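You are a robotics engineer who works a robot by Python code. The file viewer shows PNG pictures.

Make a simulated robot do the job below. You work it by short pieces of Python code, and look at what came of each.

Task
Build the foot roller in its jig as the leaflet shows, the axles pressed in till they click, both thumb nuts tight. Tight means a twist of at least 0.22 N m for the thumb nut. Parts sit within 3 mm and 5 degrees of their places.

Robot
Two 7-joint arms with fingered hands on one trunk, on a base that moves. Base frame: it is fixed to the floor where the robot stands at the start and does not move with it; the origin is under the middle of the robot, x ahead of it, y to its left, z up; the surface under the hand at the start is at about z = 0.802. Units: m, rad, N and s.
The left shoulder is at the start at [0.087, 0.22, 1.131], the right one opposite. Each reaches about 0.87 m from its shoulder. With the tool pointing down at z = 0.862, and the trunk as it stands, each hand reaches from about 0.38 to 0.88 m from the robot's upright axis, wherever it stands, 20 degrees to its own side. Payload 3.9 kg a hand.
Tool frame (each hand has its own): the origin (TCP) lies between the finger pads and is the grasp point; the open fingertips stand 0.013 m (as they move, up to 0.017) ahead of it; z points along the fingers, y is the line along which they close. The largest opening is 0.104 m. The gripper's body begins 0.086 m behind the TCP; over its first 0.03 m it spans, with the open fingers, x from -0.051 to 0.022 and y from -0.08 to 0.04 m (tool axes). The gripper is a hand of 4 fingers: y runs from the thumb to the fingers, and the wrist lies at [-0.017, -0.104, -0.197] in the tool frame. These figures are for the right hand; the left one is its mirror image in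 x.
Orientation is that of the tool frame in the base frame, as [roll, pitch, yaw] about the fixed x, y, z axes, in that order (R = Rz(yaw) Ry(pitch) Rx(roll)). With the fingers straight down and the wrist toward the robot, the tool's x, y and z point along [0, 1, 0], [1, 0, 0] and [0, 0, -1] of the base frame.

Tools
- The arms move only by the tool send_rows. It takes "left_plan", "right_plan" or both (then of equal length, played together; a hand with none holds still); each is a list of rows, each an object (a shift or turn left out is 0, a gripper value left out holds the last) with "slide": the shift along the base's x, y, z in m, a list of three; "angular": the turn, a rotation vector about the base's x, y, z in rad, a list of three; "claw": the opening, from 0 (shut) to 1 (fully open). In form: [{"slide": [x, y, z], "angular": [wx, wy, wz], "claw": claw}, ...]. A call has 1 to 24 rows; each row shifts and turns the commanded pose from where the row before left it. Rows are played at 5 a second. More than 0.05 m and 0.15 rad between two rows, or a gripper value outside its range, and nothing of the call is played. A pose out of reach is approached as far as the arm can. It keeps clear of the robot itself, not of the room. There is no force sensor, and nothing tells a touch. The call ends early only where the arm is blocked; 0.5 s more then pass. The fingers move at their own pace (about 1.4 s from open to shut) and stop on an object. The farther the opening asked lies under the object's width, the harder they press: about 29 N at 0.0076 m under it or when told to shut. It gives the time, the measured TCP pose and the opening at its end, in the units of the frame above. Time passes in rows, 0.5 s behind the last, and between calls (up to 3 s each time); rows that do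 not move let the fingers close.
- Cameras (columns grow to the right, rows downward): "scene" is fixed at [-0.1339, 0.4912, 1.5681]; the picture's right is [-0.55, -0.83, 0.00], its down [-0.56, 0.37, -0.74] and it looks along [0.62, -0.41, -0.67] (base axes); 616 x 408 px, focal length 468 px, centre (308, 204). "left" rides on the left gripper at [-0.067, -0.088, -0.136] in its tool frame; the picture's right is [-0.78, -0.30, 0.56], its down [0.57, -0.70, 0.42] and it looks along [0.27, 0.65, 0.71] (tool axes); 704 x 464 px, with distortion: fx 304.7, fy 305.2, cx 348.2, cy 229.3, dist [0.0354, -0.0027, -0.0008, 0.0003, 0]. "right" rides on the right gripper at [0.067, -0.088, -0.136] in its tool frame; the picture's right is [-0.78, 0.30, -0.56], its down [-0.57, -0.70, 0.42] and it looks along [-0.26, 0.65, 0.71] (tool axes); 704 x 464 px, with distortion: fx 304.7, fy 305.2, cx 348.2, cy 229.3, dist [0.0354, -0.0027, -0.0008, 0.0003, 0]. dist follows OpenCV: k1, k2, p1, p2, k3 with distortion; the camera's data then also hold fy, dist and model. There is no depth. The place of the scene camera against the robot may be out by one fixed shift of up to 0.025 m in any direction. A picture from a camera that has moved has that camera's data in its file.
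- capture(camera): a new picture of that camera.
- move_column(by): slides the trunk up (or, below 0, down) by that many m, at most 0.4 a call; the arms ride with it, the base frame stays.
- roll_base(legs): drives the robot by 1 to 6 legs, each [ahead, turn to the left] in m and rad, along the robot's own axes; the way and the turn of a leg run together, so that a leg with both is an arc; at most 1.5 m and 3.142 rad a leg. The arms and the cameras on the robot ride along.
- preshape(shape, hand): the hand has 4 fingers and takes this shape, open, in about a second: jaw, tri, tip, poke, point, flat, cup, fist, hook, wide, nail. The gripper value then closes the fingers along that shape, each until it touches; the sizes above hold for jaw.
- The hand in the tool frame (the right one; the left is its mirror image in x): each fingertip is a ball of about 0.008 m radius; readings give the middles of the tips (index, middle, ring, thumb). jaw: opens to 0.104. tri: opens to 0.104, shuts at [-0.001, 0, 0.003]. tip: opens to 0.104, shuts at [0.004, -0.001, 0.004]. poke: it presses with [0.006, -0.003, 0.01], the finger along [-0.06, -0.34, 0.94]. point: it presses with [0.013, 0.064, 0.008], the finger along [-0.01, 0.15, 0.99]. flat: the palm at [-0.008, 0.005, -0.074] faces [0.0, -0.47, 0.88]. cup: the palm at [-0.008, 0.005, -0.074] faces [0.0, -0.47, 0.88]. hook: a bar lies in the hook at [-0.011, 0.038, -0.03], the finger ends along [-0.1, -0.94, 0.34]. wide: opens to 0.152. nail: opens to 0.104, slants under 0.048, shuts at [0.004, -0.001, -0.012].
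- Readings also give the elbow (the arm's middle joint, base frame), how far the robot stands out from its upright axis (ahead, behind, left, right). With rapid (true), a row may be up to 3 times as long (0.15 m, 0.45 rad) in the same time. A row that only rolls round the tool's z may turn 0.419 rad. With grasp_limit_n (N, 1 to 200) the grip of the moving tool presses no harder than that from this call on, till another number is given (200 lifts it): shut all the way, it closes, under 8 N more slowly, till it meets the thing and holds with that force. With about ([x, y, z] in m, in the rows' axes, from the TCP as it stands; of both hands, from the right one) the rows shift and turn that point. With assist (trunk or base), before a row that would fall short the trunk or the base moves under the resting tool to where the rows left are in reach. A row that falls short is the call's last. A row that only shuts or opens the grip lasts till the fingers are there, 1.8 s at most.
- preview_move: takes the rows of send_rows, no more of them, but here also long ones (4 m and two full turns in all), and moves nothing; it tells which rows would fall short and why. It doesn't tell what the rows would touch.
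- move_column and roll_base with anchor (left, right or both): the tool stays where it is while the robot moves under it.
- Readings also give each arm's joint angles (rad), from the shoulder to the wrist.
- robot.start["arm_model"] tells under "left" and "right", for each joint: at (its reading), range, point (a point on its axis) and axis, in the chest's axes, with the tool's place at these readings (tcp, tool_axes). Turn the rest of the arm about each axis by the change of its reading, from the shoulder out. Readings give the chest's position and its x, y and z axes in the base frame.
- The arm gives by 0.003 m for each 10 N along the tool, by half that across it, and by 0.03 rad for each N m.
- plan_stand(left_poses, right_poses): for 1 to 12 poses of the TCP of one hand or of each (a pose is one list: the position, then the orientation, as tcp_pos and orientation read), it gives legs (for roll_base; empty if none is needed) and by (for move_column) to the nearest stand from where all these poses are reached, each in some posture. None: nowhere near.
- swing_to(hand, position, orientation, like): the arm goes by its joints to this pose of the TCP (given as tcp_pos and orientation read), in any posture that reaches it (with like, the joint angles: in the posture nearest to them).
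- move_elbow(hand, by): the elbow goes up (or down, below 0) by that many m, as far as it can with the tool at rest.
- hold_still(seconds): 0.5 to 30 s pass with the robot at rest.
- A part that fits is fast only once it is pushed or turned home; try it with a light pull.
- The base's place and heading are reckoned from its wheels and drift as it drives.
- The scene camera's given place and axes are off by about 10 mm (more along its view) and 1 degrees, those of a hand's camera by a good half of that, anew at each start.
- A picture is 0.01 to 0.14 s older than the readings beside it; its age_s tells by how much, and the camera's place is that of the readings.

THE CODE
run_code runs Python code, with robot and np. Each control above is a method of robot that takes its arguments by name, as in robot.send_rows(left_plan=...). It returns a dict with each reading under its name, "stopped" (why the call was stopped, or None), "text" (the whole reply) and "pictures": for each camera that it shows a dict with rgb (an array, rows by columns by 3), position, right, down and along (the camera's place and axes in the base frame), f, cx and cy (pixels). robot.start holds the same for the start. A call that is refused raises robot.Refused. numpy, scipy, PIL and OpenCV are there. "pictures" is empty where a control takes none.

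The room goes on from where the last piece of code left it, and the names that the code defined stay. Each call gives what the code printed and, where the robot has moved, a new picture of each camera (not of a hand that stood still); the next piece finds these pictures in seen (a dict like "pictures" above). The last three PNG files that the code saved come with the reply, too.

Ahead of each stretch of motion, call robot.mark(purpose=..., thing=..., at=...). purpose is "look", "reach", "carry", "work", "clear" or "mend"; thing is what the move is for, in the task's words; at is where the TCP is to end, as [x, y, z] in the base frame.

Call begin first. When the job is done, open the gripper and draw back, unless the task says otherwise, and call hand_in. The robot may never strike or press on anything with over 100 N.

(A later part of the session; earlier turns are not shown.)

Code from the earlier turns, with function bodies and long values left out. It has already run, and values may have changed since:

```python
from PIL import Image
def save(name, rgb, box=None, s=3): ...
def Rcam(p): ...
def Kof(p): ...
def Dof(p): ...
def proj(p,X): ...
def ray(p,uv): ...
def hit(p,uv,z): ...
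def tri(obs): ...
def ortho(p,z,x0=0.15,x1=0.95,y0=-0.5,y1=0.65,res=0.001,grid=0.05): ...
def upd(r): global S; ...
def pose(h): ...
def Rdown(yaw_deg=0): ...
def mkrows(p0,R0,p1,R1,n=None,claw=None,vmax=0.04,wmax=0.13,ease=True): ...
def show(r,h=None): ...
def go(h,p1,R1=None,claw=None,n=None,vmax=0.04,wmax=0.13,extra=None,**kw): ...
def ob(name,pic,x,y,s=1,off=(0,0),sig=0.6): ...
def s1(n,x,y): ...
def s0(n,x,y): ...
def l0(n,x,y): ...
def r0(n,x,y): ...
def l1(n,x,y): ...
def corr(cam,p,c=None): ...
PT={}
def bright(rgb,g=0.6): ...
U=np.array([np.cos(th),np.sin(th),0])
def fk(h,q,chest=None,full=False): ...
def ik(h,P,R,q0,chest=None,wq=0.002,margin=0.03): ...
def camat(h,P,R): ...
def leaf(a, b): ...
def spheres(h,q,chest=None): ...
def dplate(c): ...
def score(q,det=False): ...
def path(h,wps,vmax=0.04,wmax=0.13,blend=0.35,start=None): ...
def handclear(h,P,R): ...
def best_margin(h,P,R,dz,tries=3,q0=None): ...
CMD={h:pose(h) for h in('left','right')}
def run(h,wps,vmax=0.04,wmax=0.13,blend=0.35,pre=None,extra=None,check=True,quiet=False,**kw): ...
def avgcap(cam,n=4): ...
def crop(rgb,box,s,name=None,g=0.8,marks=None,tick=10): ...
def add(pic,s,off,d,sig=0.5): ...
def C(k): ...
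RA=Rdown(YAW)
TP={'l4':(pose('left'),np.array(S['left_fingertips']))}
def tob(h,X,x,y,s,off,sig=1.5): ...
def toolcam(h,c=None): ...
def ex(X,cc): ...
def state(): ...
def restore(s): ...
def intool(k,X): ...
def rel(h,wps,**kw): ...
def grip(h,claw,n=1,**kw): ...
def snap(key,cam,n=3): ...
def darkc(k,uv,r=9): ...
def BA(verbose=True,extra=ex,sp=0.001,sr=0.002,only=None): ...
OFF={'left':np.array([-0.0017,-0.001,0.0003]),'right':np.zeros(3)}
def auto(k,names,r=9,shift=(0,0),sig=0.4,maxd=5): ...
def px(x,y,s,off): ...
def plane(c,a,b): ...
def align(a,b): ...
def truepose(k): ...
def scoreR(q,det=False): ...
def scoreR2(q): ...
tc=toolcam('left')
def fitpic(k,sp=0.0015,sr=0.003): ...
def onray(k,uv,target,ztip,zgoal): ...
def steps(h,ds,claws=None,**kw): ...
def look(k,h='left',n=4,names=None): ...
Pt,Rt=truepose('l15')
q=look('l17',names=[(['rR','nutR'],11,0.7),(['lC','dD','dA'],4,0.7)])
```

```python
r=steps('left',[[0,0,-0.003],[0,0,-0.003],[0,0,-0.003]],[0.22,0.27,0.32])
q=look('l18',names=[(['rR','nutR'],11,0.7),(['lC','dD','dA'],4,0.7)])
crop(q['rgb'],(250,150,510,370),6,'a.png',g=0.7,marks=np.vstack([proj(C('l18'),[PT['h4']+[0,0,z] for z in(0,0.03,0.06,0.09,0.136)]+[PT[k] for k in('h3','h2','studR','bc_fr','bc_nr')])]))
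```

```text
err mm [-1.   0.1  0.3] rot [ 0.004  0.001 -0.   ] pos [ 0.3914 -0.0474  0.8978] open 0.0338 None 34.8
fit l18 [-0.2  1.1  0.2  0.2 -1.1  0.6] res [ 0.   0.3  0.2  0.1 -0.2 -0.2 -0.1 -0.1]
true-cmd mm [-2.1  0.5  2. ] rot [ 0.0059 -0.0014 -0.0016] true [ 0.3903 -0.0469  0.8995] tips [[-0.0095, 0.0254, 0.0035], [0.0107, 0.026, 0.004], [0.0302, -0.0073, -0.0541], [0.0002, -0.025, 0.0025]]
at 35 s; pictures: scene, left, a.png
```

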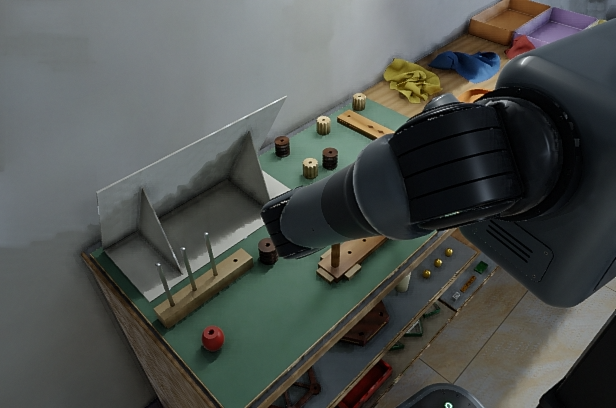

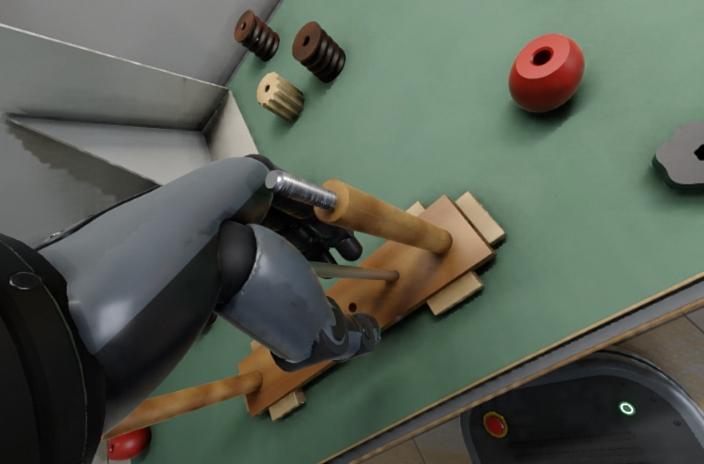

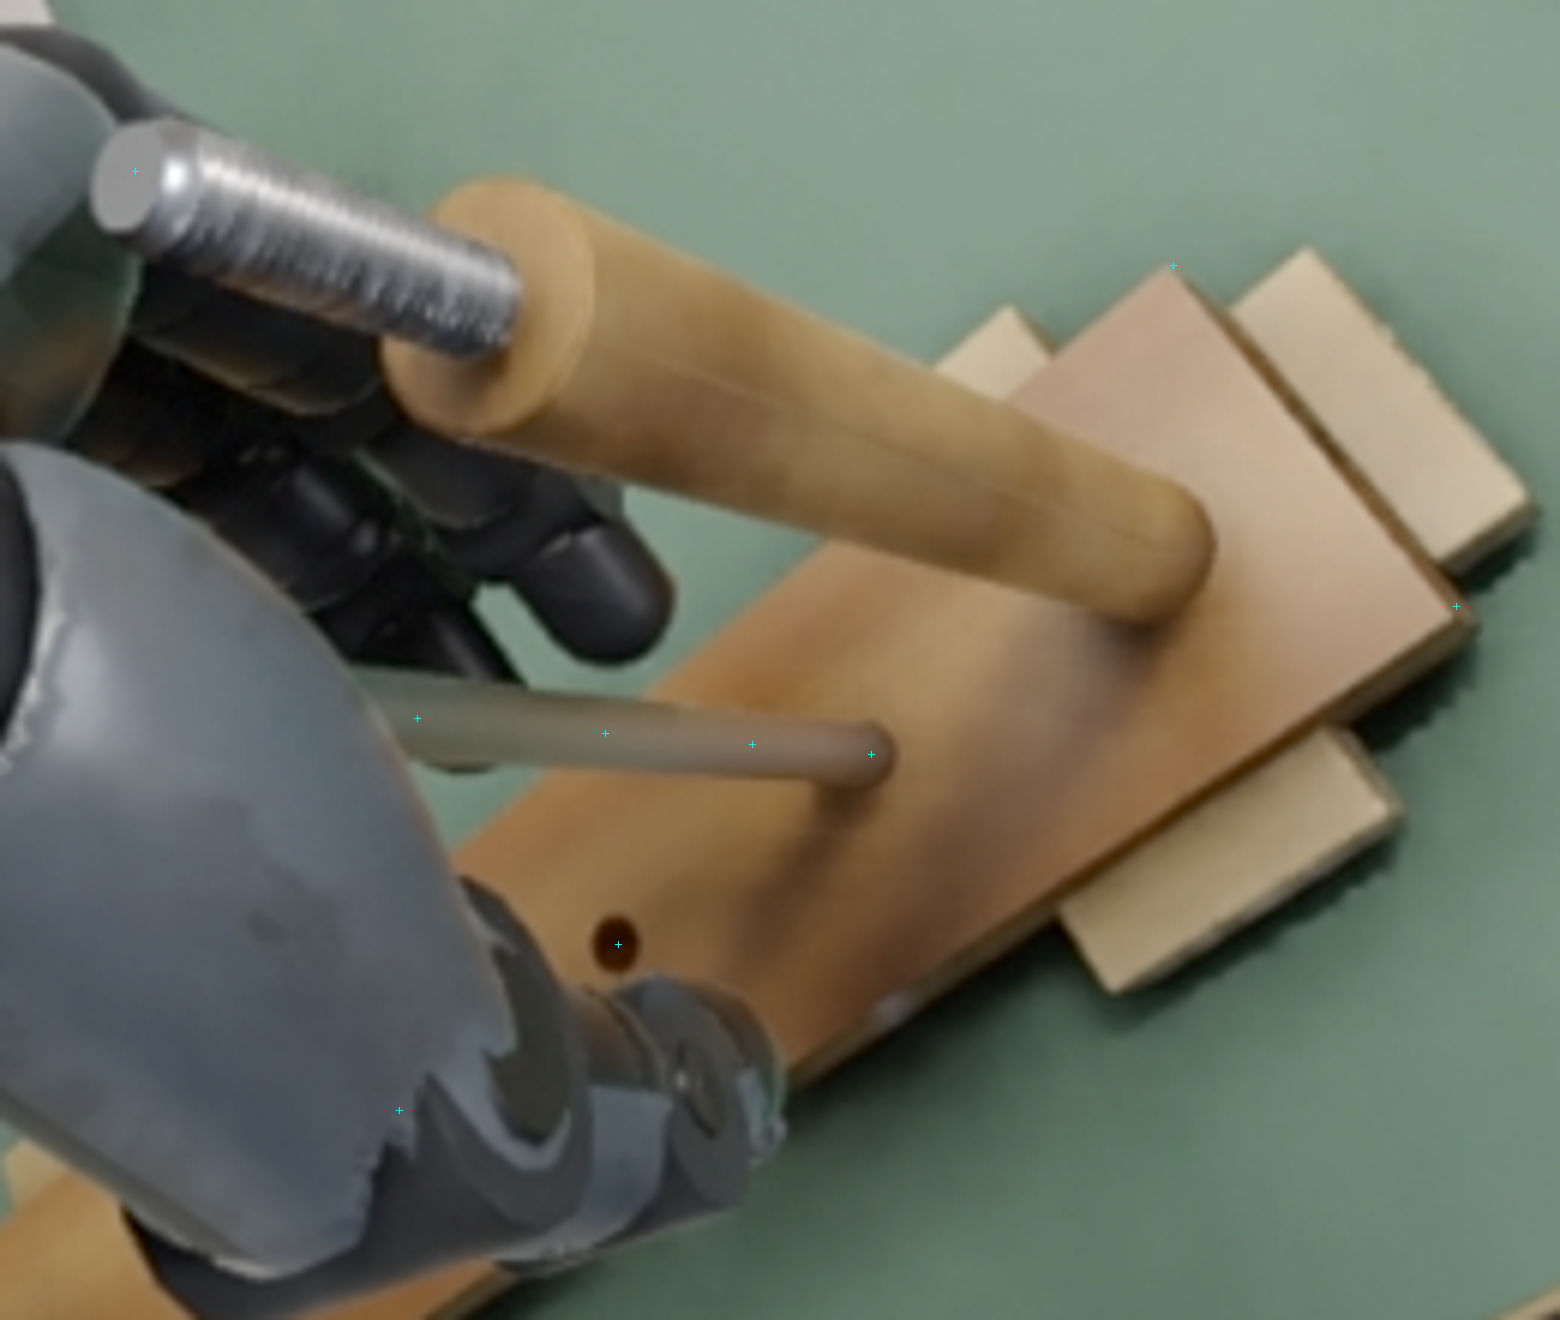

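```python
p0,R0=CMD['left']
robot.mark(purpose='clear',thing='axle',at=[0.415,-0.01,1.025])
r=run('left',[(p0+[0.002,0,0.04],R0),(p0+[0.004,0.002,0.085],R0),([0.415,-0.01,1.025],RA)],vmax=0.035)
q=look('l19',names=[(['h1','h2','h3'],7,0.4),(['rR','nutR','railN'],11,0.7),(['lC','dD','dA'],4,0.7)])
crop(q['rgb'],(330,220,590,420),6,'a.png',g=0.7,marks=np.vstack([proj(C('l19'),[PT['h4']+[0,0,z] for z in(0,0.06,0.12,0.13,0.14)]+[PT[k] for k in('h3','h2','studR','bc_fr','bc_nr')])]))
```

```text
6 rows; err mm [-1.6  1.3  0.6] rot [0.005 0.004 0.   ]
left [ 0.4134 -0.0087  1.0256] [-3.139 -0.006  1.777] open 0.033 q [0.937, 0.632, -1.363, 2.325, 0.414, -1.911, 1.89] elb [0.3195, 0.3333, 1.1723]
t 36.5 stopped None chest [0.0003, -0.0008, 1.3014]
fit l19 [ 0.5  0.8  0.1 -0.5 -0.5 -0.5] res [-0.  -0.1  0.1  0.   0.1  0.1 -0.1  0.2  0.1  0.1 -0.  -0.1 -0.2 -0.1 -0.4  0. ]
true-cmd mm [-1.2  0.6  1.8] rot [ 0.004   0.0002 -0.0021] true [ 0.4138 -0.0094  1.0268] tips [[-0.0091, 0.0243, 0.0041], [0.0107, 0.026, 0.004], [0.0302, -0.0073, -0.0541], [0.0002, -0.025, 0.0025]]
at 36 s; pictures: scene, left, a.png
```

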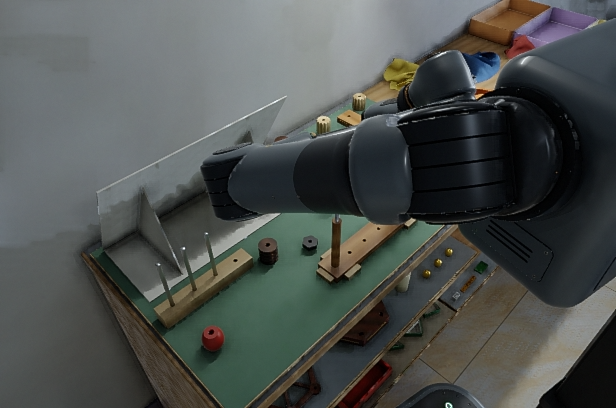

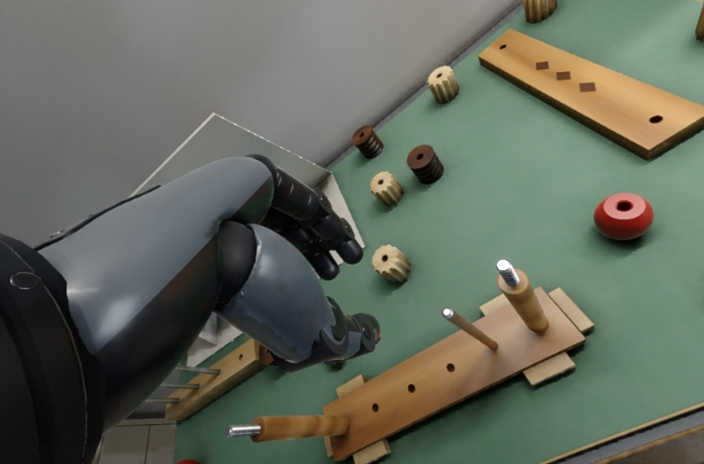

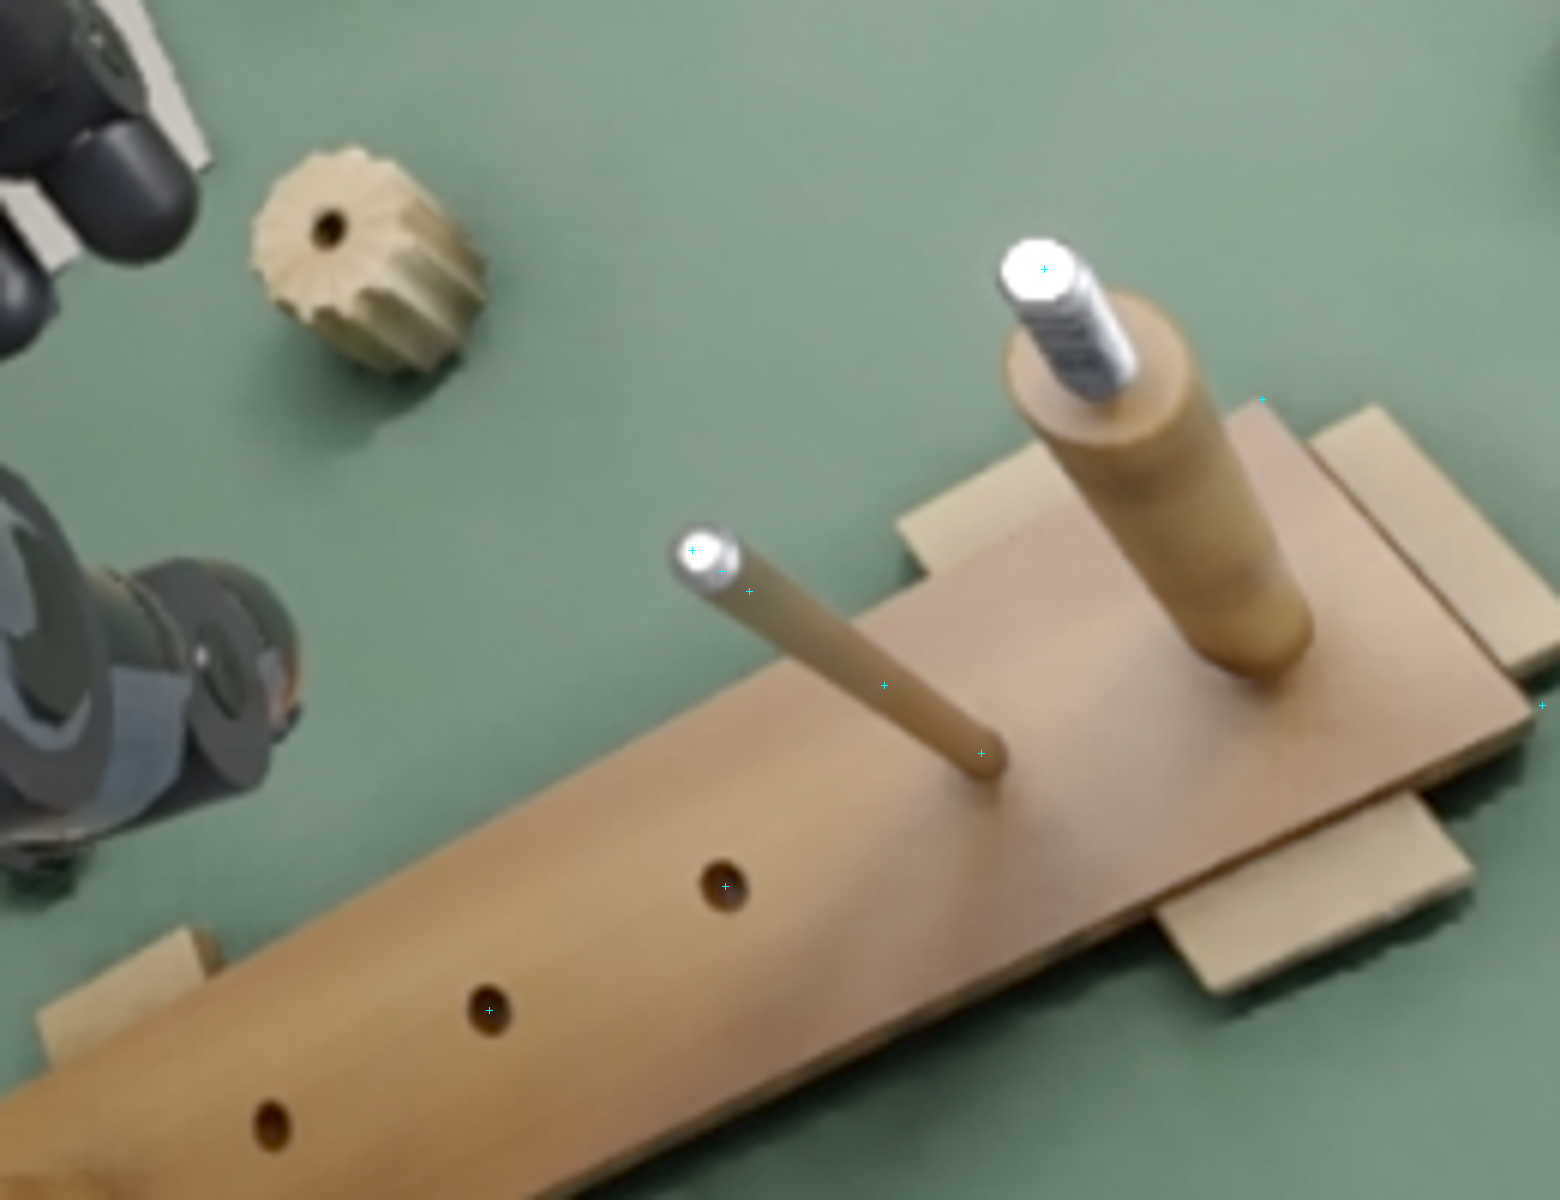

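```python
add('l19',6,(330,220),dict(studR=(1038,269),lE=(329,229)),0.5)
a=PT['ax3']; OFF['left']=np.array([-0.0015,-0.0008,0.0015])
robot.mark(purpose='reach',thing='axle',at=[a[0],a[1],0.94])
r=upd(robot.preshape(shape='tip',hand='left')); print(r['left_fingertips'],r['left_opening'])
tg=np.array([a[0],a[1],0.98])-RA.apply([-0.004,-0.001,0])-OFF['left']
r=run('left',[([0.45,0.15,1.035],RA,0.25),(tg+[0,-0.015,0.035],RA,0.25),(tg,RA,0.25)])
q=snap('l20','left'); print(TP['l20'][1])
crop(q['rgb'],(190,200,640,440),3,'a.png',g=0.7,marks=np.vstack([proj(C('l20'),[PT[k] for k in('ax1','ax2','ax3','ab4','ab3','ab2','dF','blk_fr','blk_nr')]),proj(tc,TP['l20'][1])]))
```

```text
[[-0.0123, 0.0565, 0.003], [0.0106, -0.0032, -0.0427], [0.0302, -0.0073, -0.0541], [-0.0007, -0.0595, 0.0005]] 0.102
12 rows; err mm [-0.2  0.8 -1.6] rot [-0.     0.001 -0.001]
left [0.4654 0.3633 0.9769] [-3.141  0.     1.776] open 0.0239 q [-0.279, 1.536, -0.29, 2.281, 0.494, -0.867, 1.278] elb [0.0621, 0.5127, 1.2841]
t 40.2 stopped None chest [0.0003, 0.0018, 1.3013]
[[-0.007   0.0187  0.0048]
 [ 0.0105 -0.0038 -0.0463]
 [ 0.0302 -0.0073 -0.0541]
 [ 0.     -0.0208  0.0029]]
at 40 s; pictures: scene, left, a.png
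```

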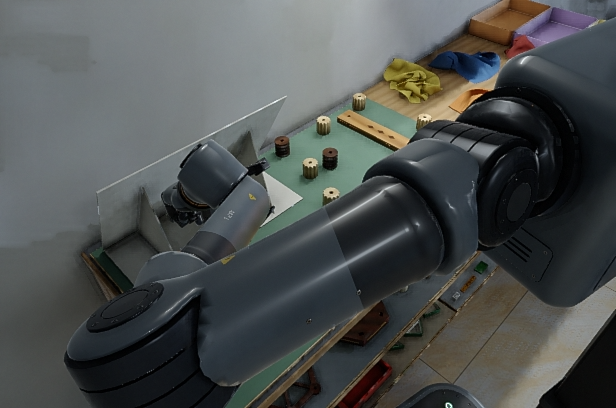

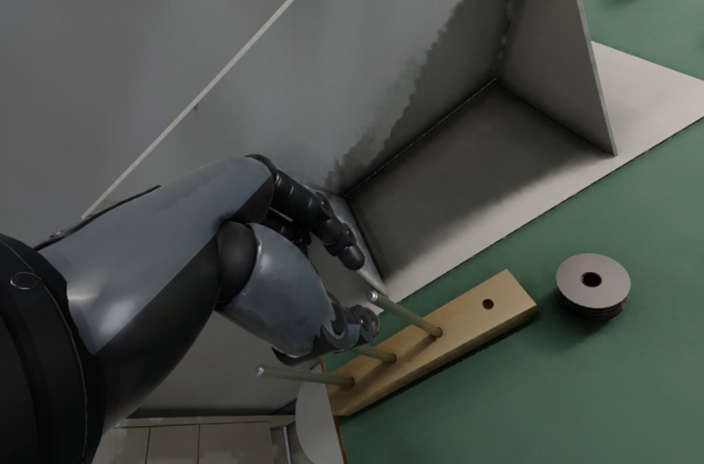

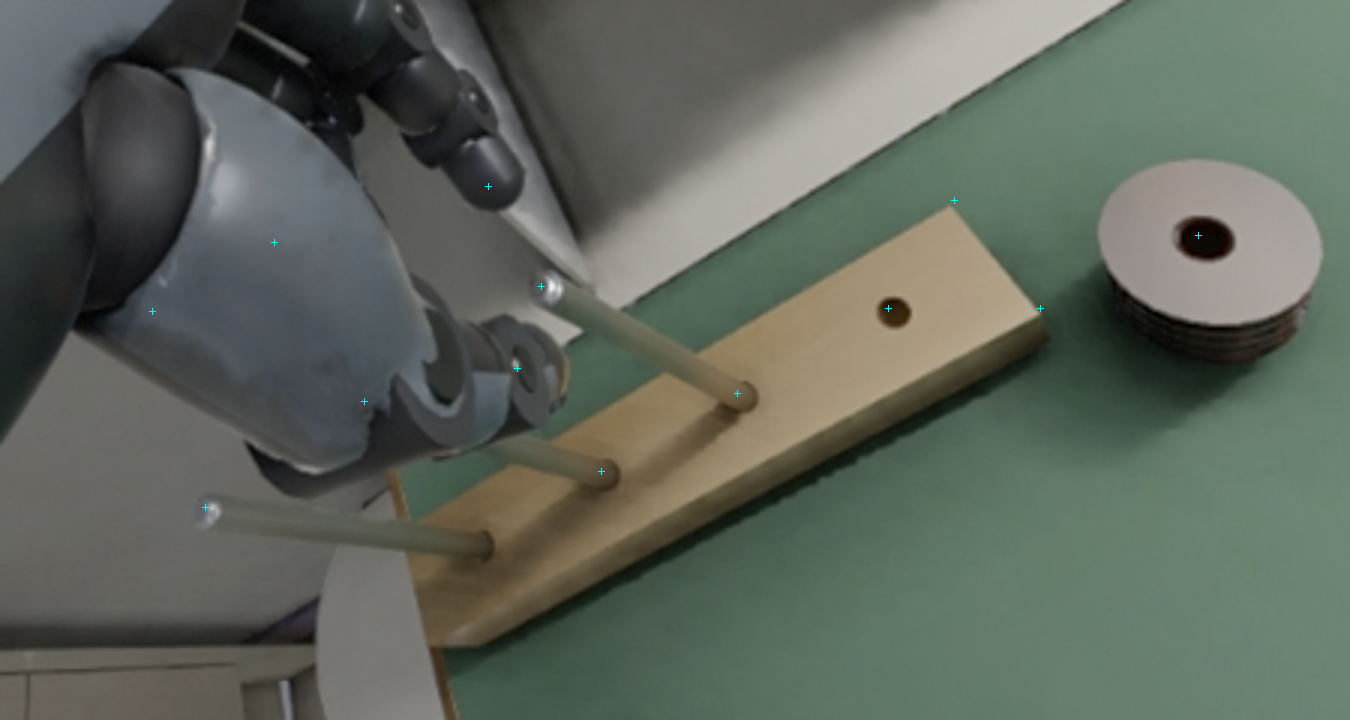

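```python
auto('l20',['ab4'],9,(2,1));auto('l20',['dF'],14,(2,1),0.5)
add('l20',3,(190,200),dict(ax3=(546,288),ax1=(208,513),ab3=(743,397),ab2=(605,474),ab1=(480,545),blk_fr=(950,205),blk_nr=(1039,313)),0.6)
BA(only=['ax','ab','h','stud'])
tc=toolcam('left')
t=intool('l20',PT['ax3']); print(t,intool('l20',PT['ab3']))
PIN=np.array([-0.0035,-0.001,0])
d=RA.apply(t-PIN-[0,0,-0.018]); print(d)
r=rel('left',[([d[0],d[1],-0.012],None,0.2),(d,None,0.2)],vmax=0.02)
q0=snap('l21','left')
r=grip('left',0,grasp_limit_n=10)
q=snap('l22','left')
mk=lambda k:np.vstack([proj(tc,TP[k][1][[0,3]]),proj(tc,[PIN+[0,0,z] for z in(-0.018,0.03,0.06,0.10)])])
Image.fromarray(np.hstack([crop(qq['rgb'],(310,240,450,360),6,g=0.6,marks=mk(k)) for k,qq in(('l21',q0),('l22',q))])).save('a.png')
```

```text
ab4 [487.6 303.6] [-0.   0.2] 93
dF [591.  279.1] [-0.   0.3] 238
cost 48.1 245
scene [-0.0172 -0.0067 -0.0119 -0.0224 -0.018   0.0001] [0.0029 0.0029 0.002  0.0029 0.0028 0.0024]
left [-0.0024 -0.0024 -0.0091 -0.0031 -0.0009 -0.0077] [0.0006 0.0007 0.0011 0.0026 0.0019 0.0018]
right [-0.002  -0.0015 -0.0018 -0.0054 -0.0018 -0.022 ] [0.0011 0.001  0.0014 0.0029 0.0032 0.0024]
ab1 [0.4428 0.4564 0.8423] [1.2 1.1 1.4]
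ab2 [0.4533 0.4072 0.8423] [1.1 1.  1.4]
ab3 [0.464  0.358  0.8421] [1.  0.9 1.5]
ab4 [0.4746 0.3089 0.842 ] [1.  0.8 1.6]
ax1 [0.4423 0.4551 0.9602] [1.  0.9 1.1]
ax2 [0.4534 0.4059 0.9601] [1.  0.9 1.2]
ax3 [0.464  0.3572 0.9602] [0.9 0.8 1.1]
ax4 [0.4741 0.3087 0.9606] [0.8 0.7 1. ]
h1 [0.3727 0.0942 0.8307] [0.8 0.8 1.2]
h2 [0.3829 0.0474 0.8306] [0.7 0.8 1.2]
h3 [0.3931 0.0005 0.8305] [0.7 0.8 1.2]
h4 [ 0.4032 -0.0466  0.8306] [0.7 0.8 1.3]
studL [0.3635 0.1375 0.9872] [0.8 0.9 1.1]
studR [ 0.4127 -0.0909  0.9879] [0.7 0.7 1.4]
[]
[-0.0057 -0.0021  0.0177] [-0.0052 -0.0022  0.1358]
[-0.0007 -0.0023 -0.0357]
3 rows; err mm [0.5 1.8 0.1] rot [ 0.001  0.001 -0.001]
left [0.4655 0.3619 0.9429] [-3.141 -0.001  1.776] open 0.02 q [-0.216, 1.422, -0.41, 2.215, 0.391, -0.873, 1.258] elb [0.0622, 0.5095, 1.2478]
t 41.2 stopped None chest [0.0003, 0.0016, 1.3013]
opening 0.0008 tips [[-0.0075, 0.0054, 0.0044], [0.0105, -0.0032, -0.0511], [0.0298, -0.0073, -0.0599], [0.0016, -0.0103, 0.002]] err [ 0.3  1.7 -0.1] None 43.1
at 43 s; pictures: scene, left, a.png
```

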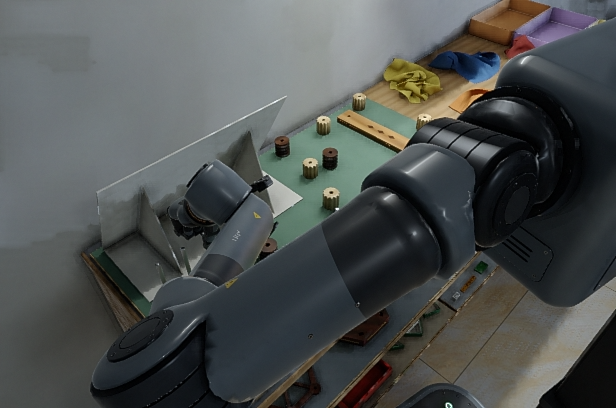

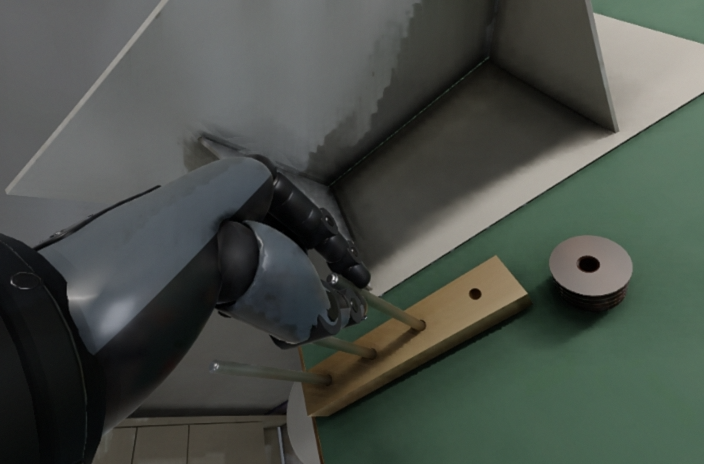

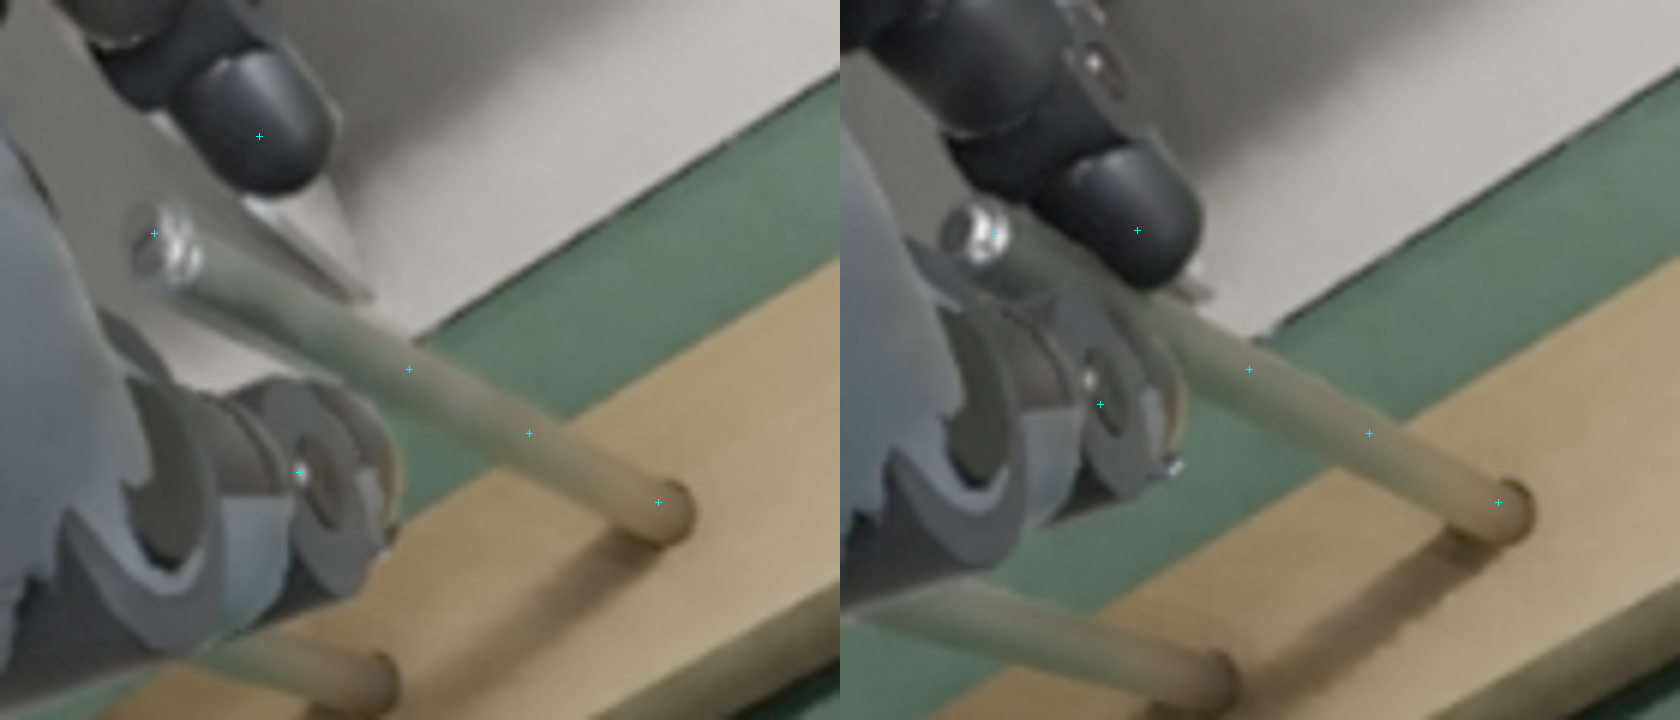

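```python
h3=PT['h3'].copy()
robot.mark(purpose='carry',thing='axle',at=[h3[0],h3[1],0.95])
r=steps('left',[[0,0,0.006],[0,0,0.008],[0,0,0.006]])
q2=snap('l23','left'); print(TP['l23'][1])
Image.fromarray(np.hstack([crop(qq['rgb'],(310,240,450,360),6,g=0.6,marks=mk(k)) for k,qq in(('l22',q),('l23',q2))])).save('a.png')
```

```text
err mm [0.7 1.  2. ] rot [0.002 0.003 0.   ] pos [0.4657 0.3611 0.9648] open 0.0002 None 44.2
[[-0.0074  0.0063  0.0047]
 [ 0.0119 -0.0034 -0.0547]
 [ 0.0297 -0.0046 -0.0629]
 [ 0.     -0.0105  0.0033]]
at 44 s; pictures: scene, left, a.png
```

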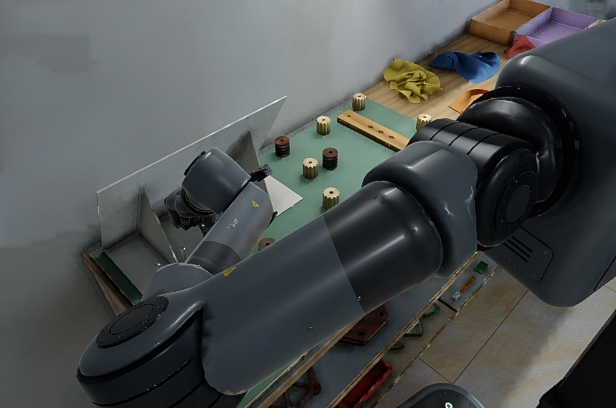

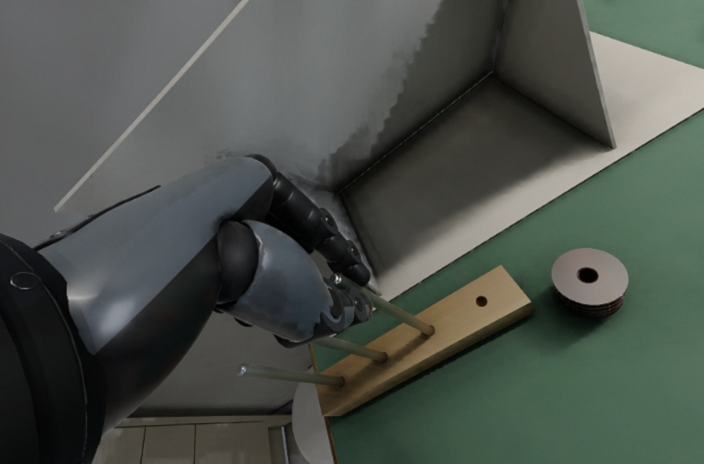

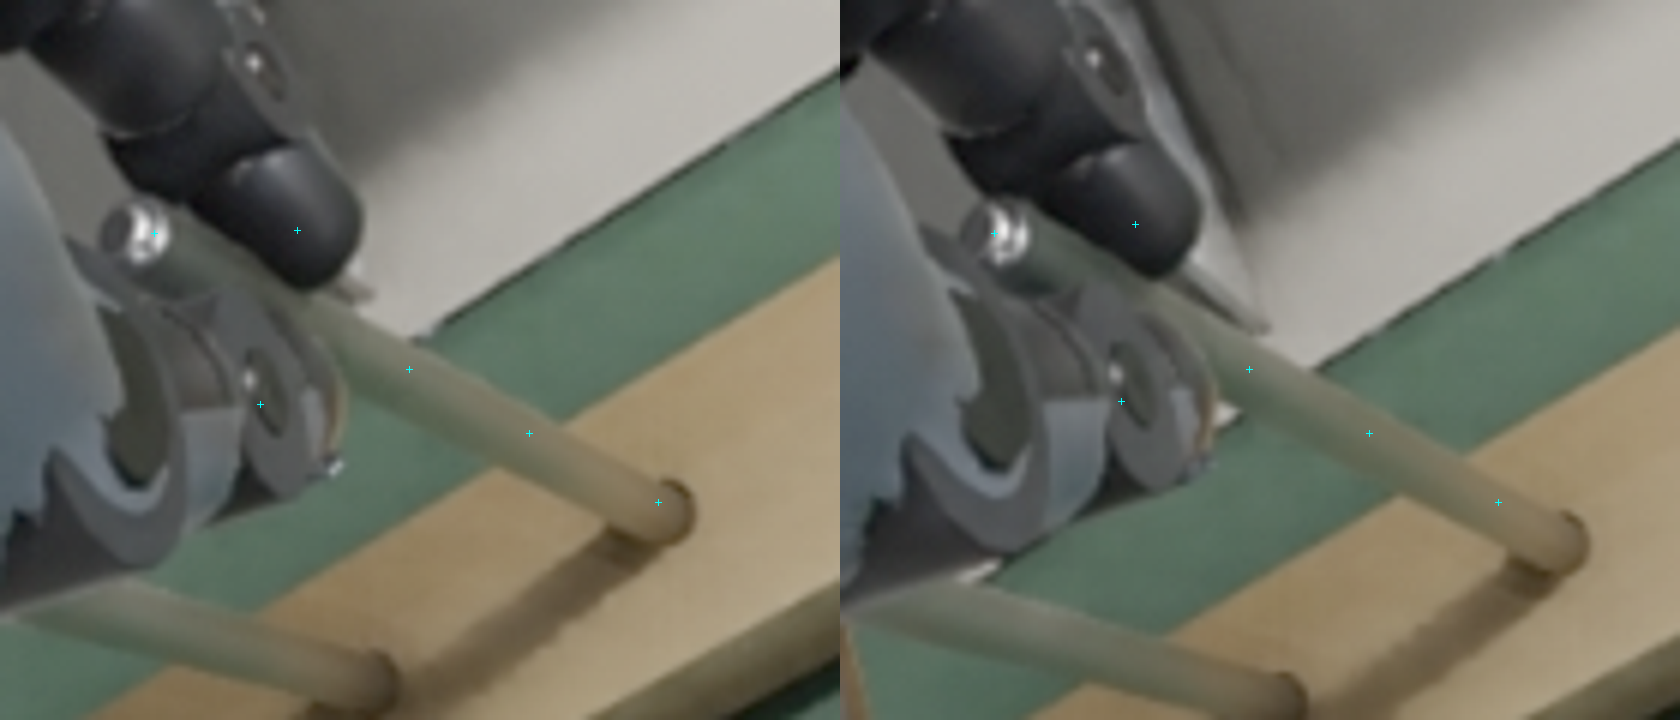

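```python
r=upd(robot.hold_still(seconds=2))
q3=snap('l24','left'); print(TP['l24'][1],r['left_opening'])
Image.fromarray(np.hstack([crop(qq['rgb'],(310,240,450,360),6,g=0.6,marks=mk(k)) for k,qq in(('l23',q2),('l24',q3))])).save('a.png')
```

```text
[[-0.0074  0.0063  0.0047]
 [ 0.0119 -0.0034 -0.0547]
 [ 0.0297 -0.0046 -0.0629]
 [ 0.     -0.0105  0.0033]] 0.0002
at 46 s; pictures: scene, a.png
```

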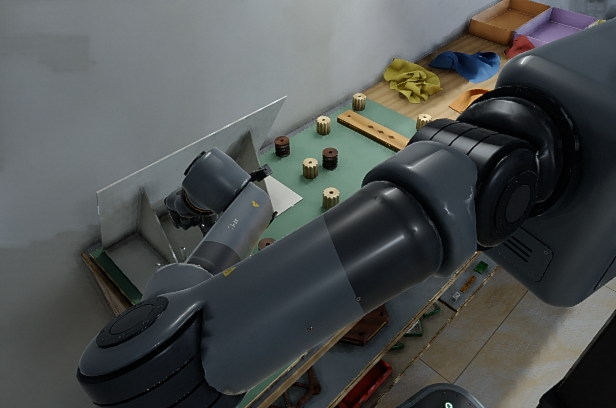

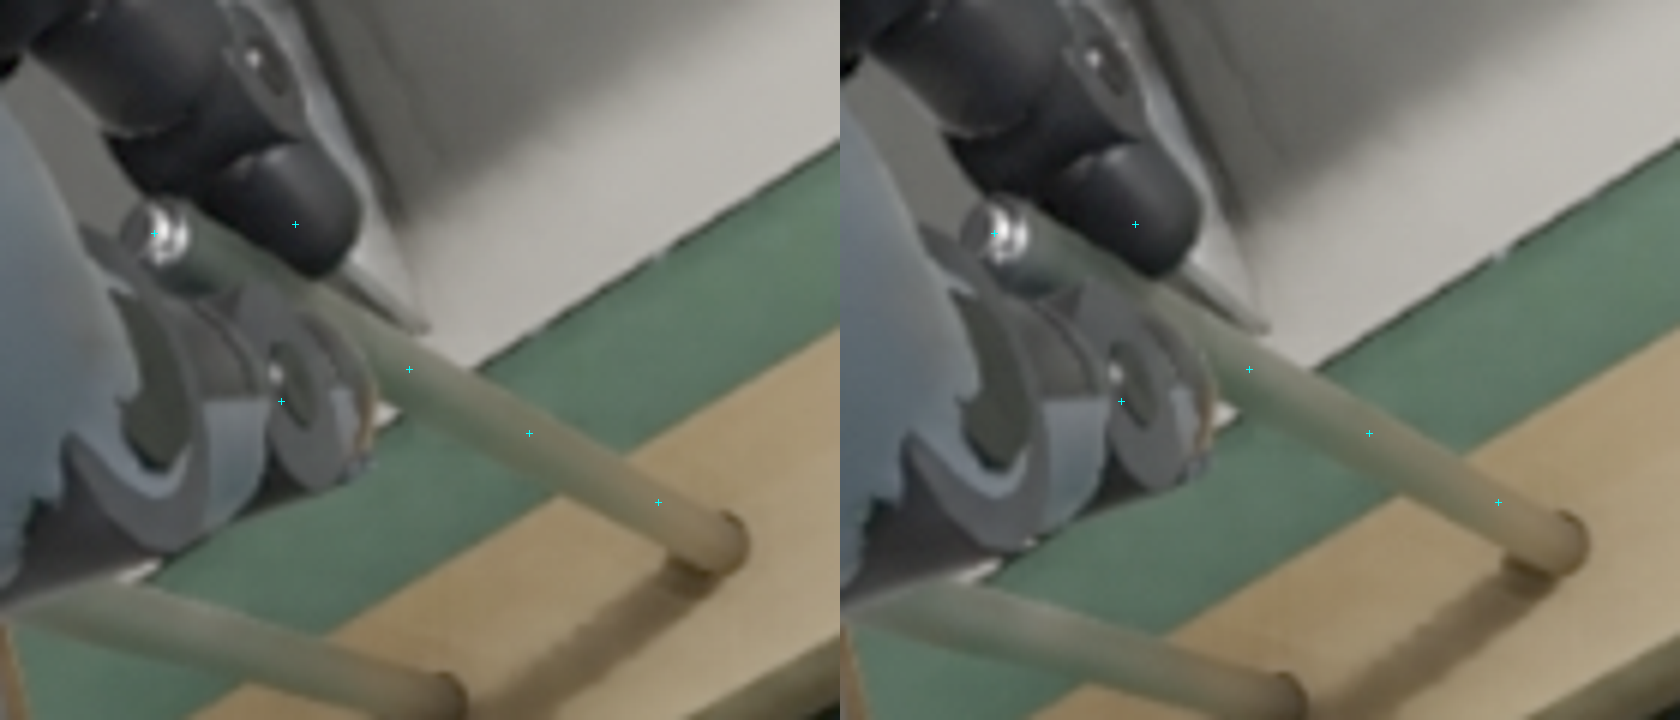

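```python
TT=np.array([-0.0035,-0.001,0.131]); rT=(TT-tc['position']); rT/=np.linalg.norm(rT); rw=RA.apply(rT)
p0=CMD['left'][0].copy()
tg=PT['h3']-rw*(0.014/-rw[2])-RA.apply(TT)-OFF['left']; print(tg)
r=run('left',[(p0+[0,0,0.035],),([0.462,0.27,1.025],),([0.44,0.09,1.03],),([tg[0]+0.008,tg[1]+0.002,1.01],),(tg,)],vmax=0.035)
NM=lambda hs:[(hs,8,0.4),(['rR','nutR','railN'],11,0.7),(['lC','dD','dA'],4,0.7)]
q=look('l25',names=NM(['h1','h2']))
crop(q['rgb'],(310,240,470,360),9,'a.png',g=0.7,marks=np.vstack([proj(C('l25'),[PT['h3']]),proj(tc,[PIN+[0,0,z] for z in(-0.018,0.03,0.06,0.10,0.131)])]))
```

```text
[0.391  0.0007 0.974 ]
14 rows; err mm [-0.5  0.7  1.2] rot [0.005 0.002 0.   ]
left [0.3905 0.0014 0.9752] [-3.141 -0.005  1.777] open 0.0002 q [0.59, 0.55, -1.328, 2.265, 0.045, -1.901, 1.693] elb [0.2483, 0.3351, 1.0957]
t 49.5 stopped None chest [0.0003, 0.0017, 1.3014]
fit l25 [-0.1 -0.1  0.  -0.2  0.5 -0.4] res [ 0.   0.  -0.1 -0.1 -0.1 -0.   0.2 -0.1 -0.1  0.1  0.   0.2 -0.1  0.1]
true-cmd mm [-0.  -0.4  1.2] rot [ 0.0056 -0.0012 -0.0026] true [0.391  0.0003 0.9752] tips [[-0.0074, 0.0063, 0.0047], [0.0112, -0.002, -0.0558], [0.0297, -0.0046, -0.0629], [0.0, -0.0105, 0.0033]]
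at 49 s; pictures: scene, left, a.png
```

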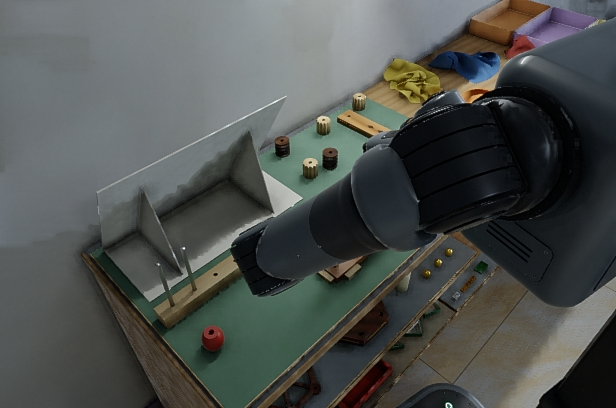

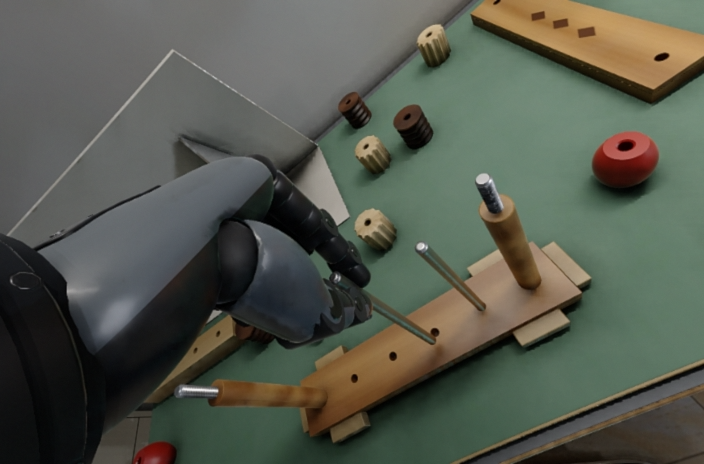

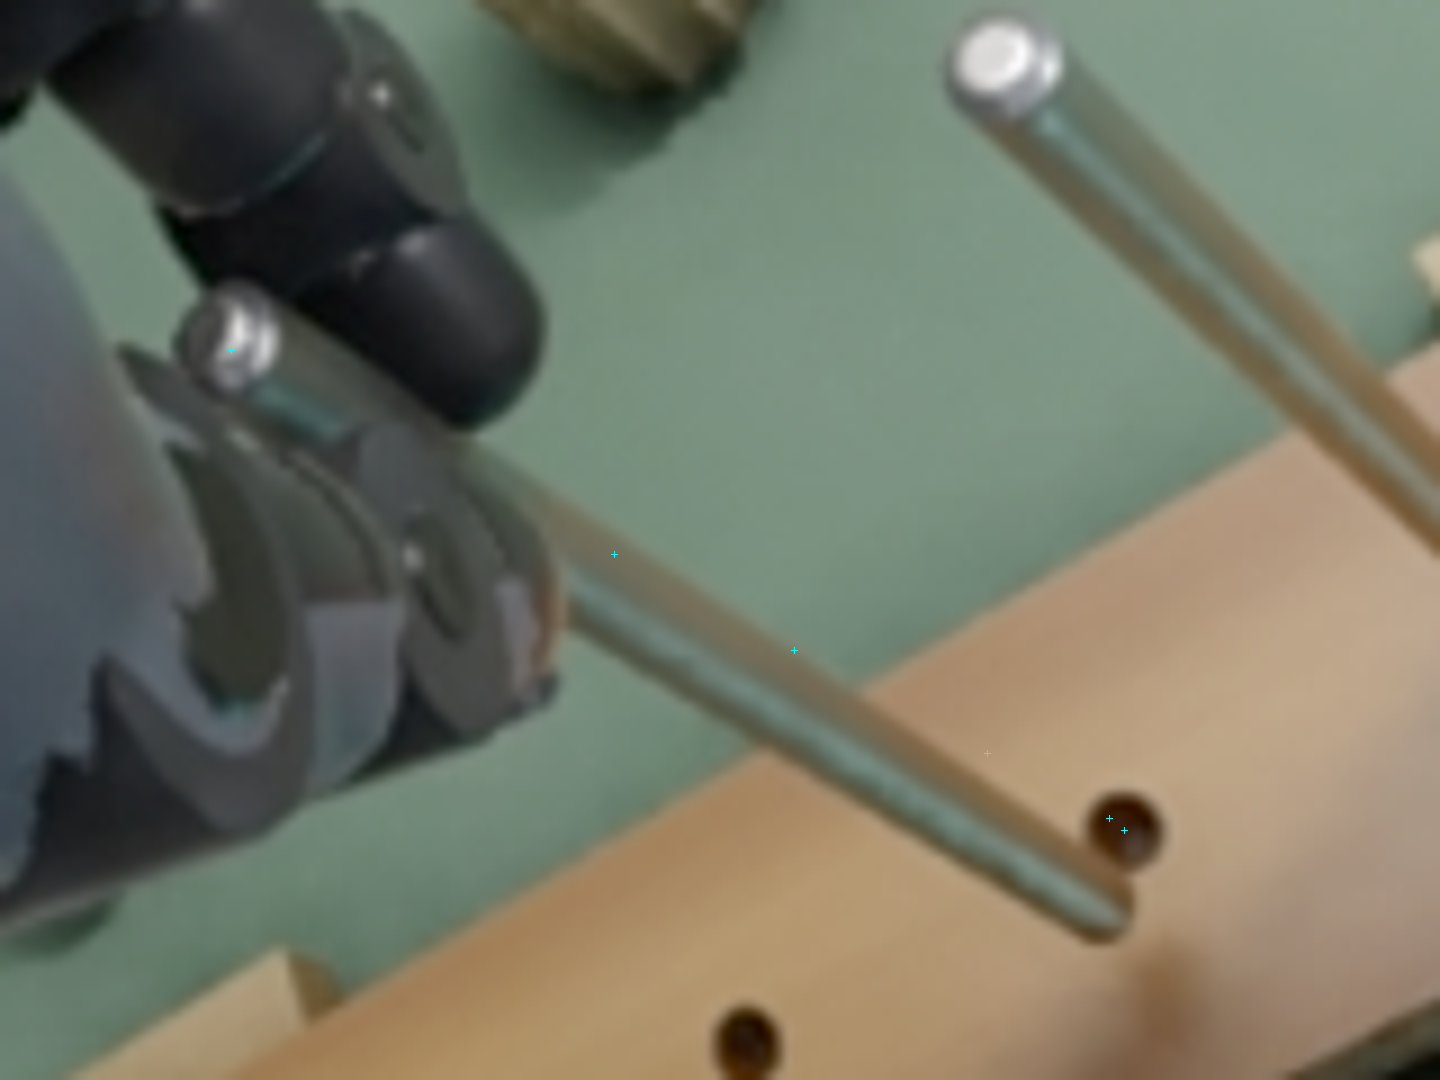

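```python
def axle_in_tool(uvtop,uvtip,ztop=-0.018,L=0.1475):
    top=hit(tc,uvtop,ztop); d=ray(tc,uvtip); o=tc['position']-top
    b=o@d; s=-b+np.sqrt(b*b-(o@o-L*L)); tip=tc['position']+s*d
    return top,tip
def aim(k,top,tip,target,h):
    Pt,Rt=truepose(k); Pc,Rc=CMD['left']
    dR=align(Rt.apply(tip-top),np.array([0,0,-1.])); rT=tip-tc['position']; rw=(dR*Rt).apply(rT/np.linalg.norm(rT))
    goal=target-rw*(h/-rw[2]); Pn=goal-(dR*Rt).apply(tip)-(Pt-Pc); print('tilt',np.degrees(dR.magnitude()).round(1),'move',Pn-Pc)
    return Pn,dR*Rc
top,tip=axle_in_tool(px(232,338,9,(310,240)),px(1097,908,9,(310,240))); print(top,tip)
Pn,Rn=aim('l25',top,tip,PT['h3'],0.007)
r=run('left',[(Pn,Rn)],vmax=0.008,wmax=0.035)
q=look('l26',names=NM(['h1','h2']))
u=proj(tc,tip)[0]; B=(int(u[0])-30,int(u[1])-22); print(B)
crop(q['rgb'],(B[0],B[1],B[0]+50,B[1]+40),24,'a.png',g=0.8,marks=np.vstack([proj(C('l26'),[PT['h3']]),u]))
print((proj(C('l26'),[PT['h3']])-B+.5)*24,(u-B+.5)*24)
```

```text
[-0.0038 -0.0003 -0.018 ] [ 0.0012 -0.0084  0.1292]
tilt 3.8 move [ 0.0005  0.0015 -0.0083]
3 rows; err mm [-2.   1.5  1.1] rot [-0.002  0.001  0.001]
left [0.3896 0.0037 0.9668] [3.091 0.041 1.777] open 0.0002 q [0.567, 0.586, -1.375, 2.271, -0.047, -1.84, 1.735] elb [0.2371, 0.3452, 1.0964]
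t 50.6 stopped None chest [0.0004, 0.0014, 1.3014]
fit l26 [ 0.8 -0.5  0.6 -0.4  1.3  1.4] res [-0.1 -0.   0.  -0.2  0.2 -0.1  0.2  0.2 -0.   0.1 -0.   0.3 -0.1  0.3]
true-cmd mm [-0.9  0.1  1.4] rot [ 0.0012  0.0006 -0.003 ] true [0.3907 0.0022 0.9671] tips [[-0.0074, 0.0063, 0.0047], [0.0112, -0.0024, -0.0545], [0.0297, -0.0046, -0.0629], [0.0, -0.0105, 0.0033]]
(401, 318)
[[731.805  523.5312]] [742.6667 550.6667]
at 51 s; pictures: scene, left, a.png
```

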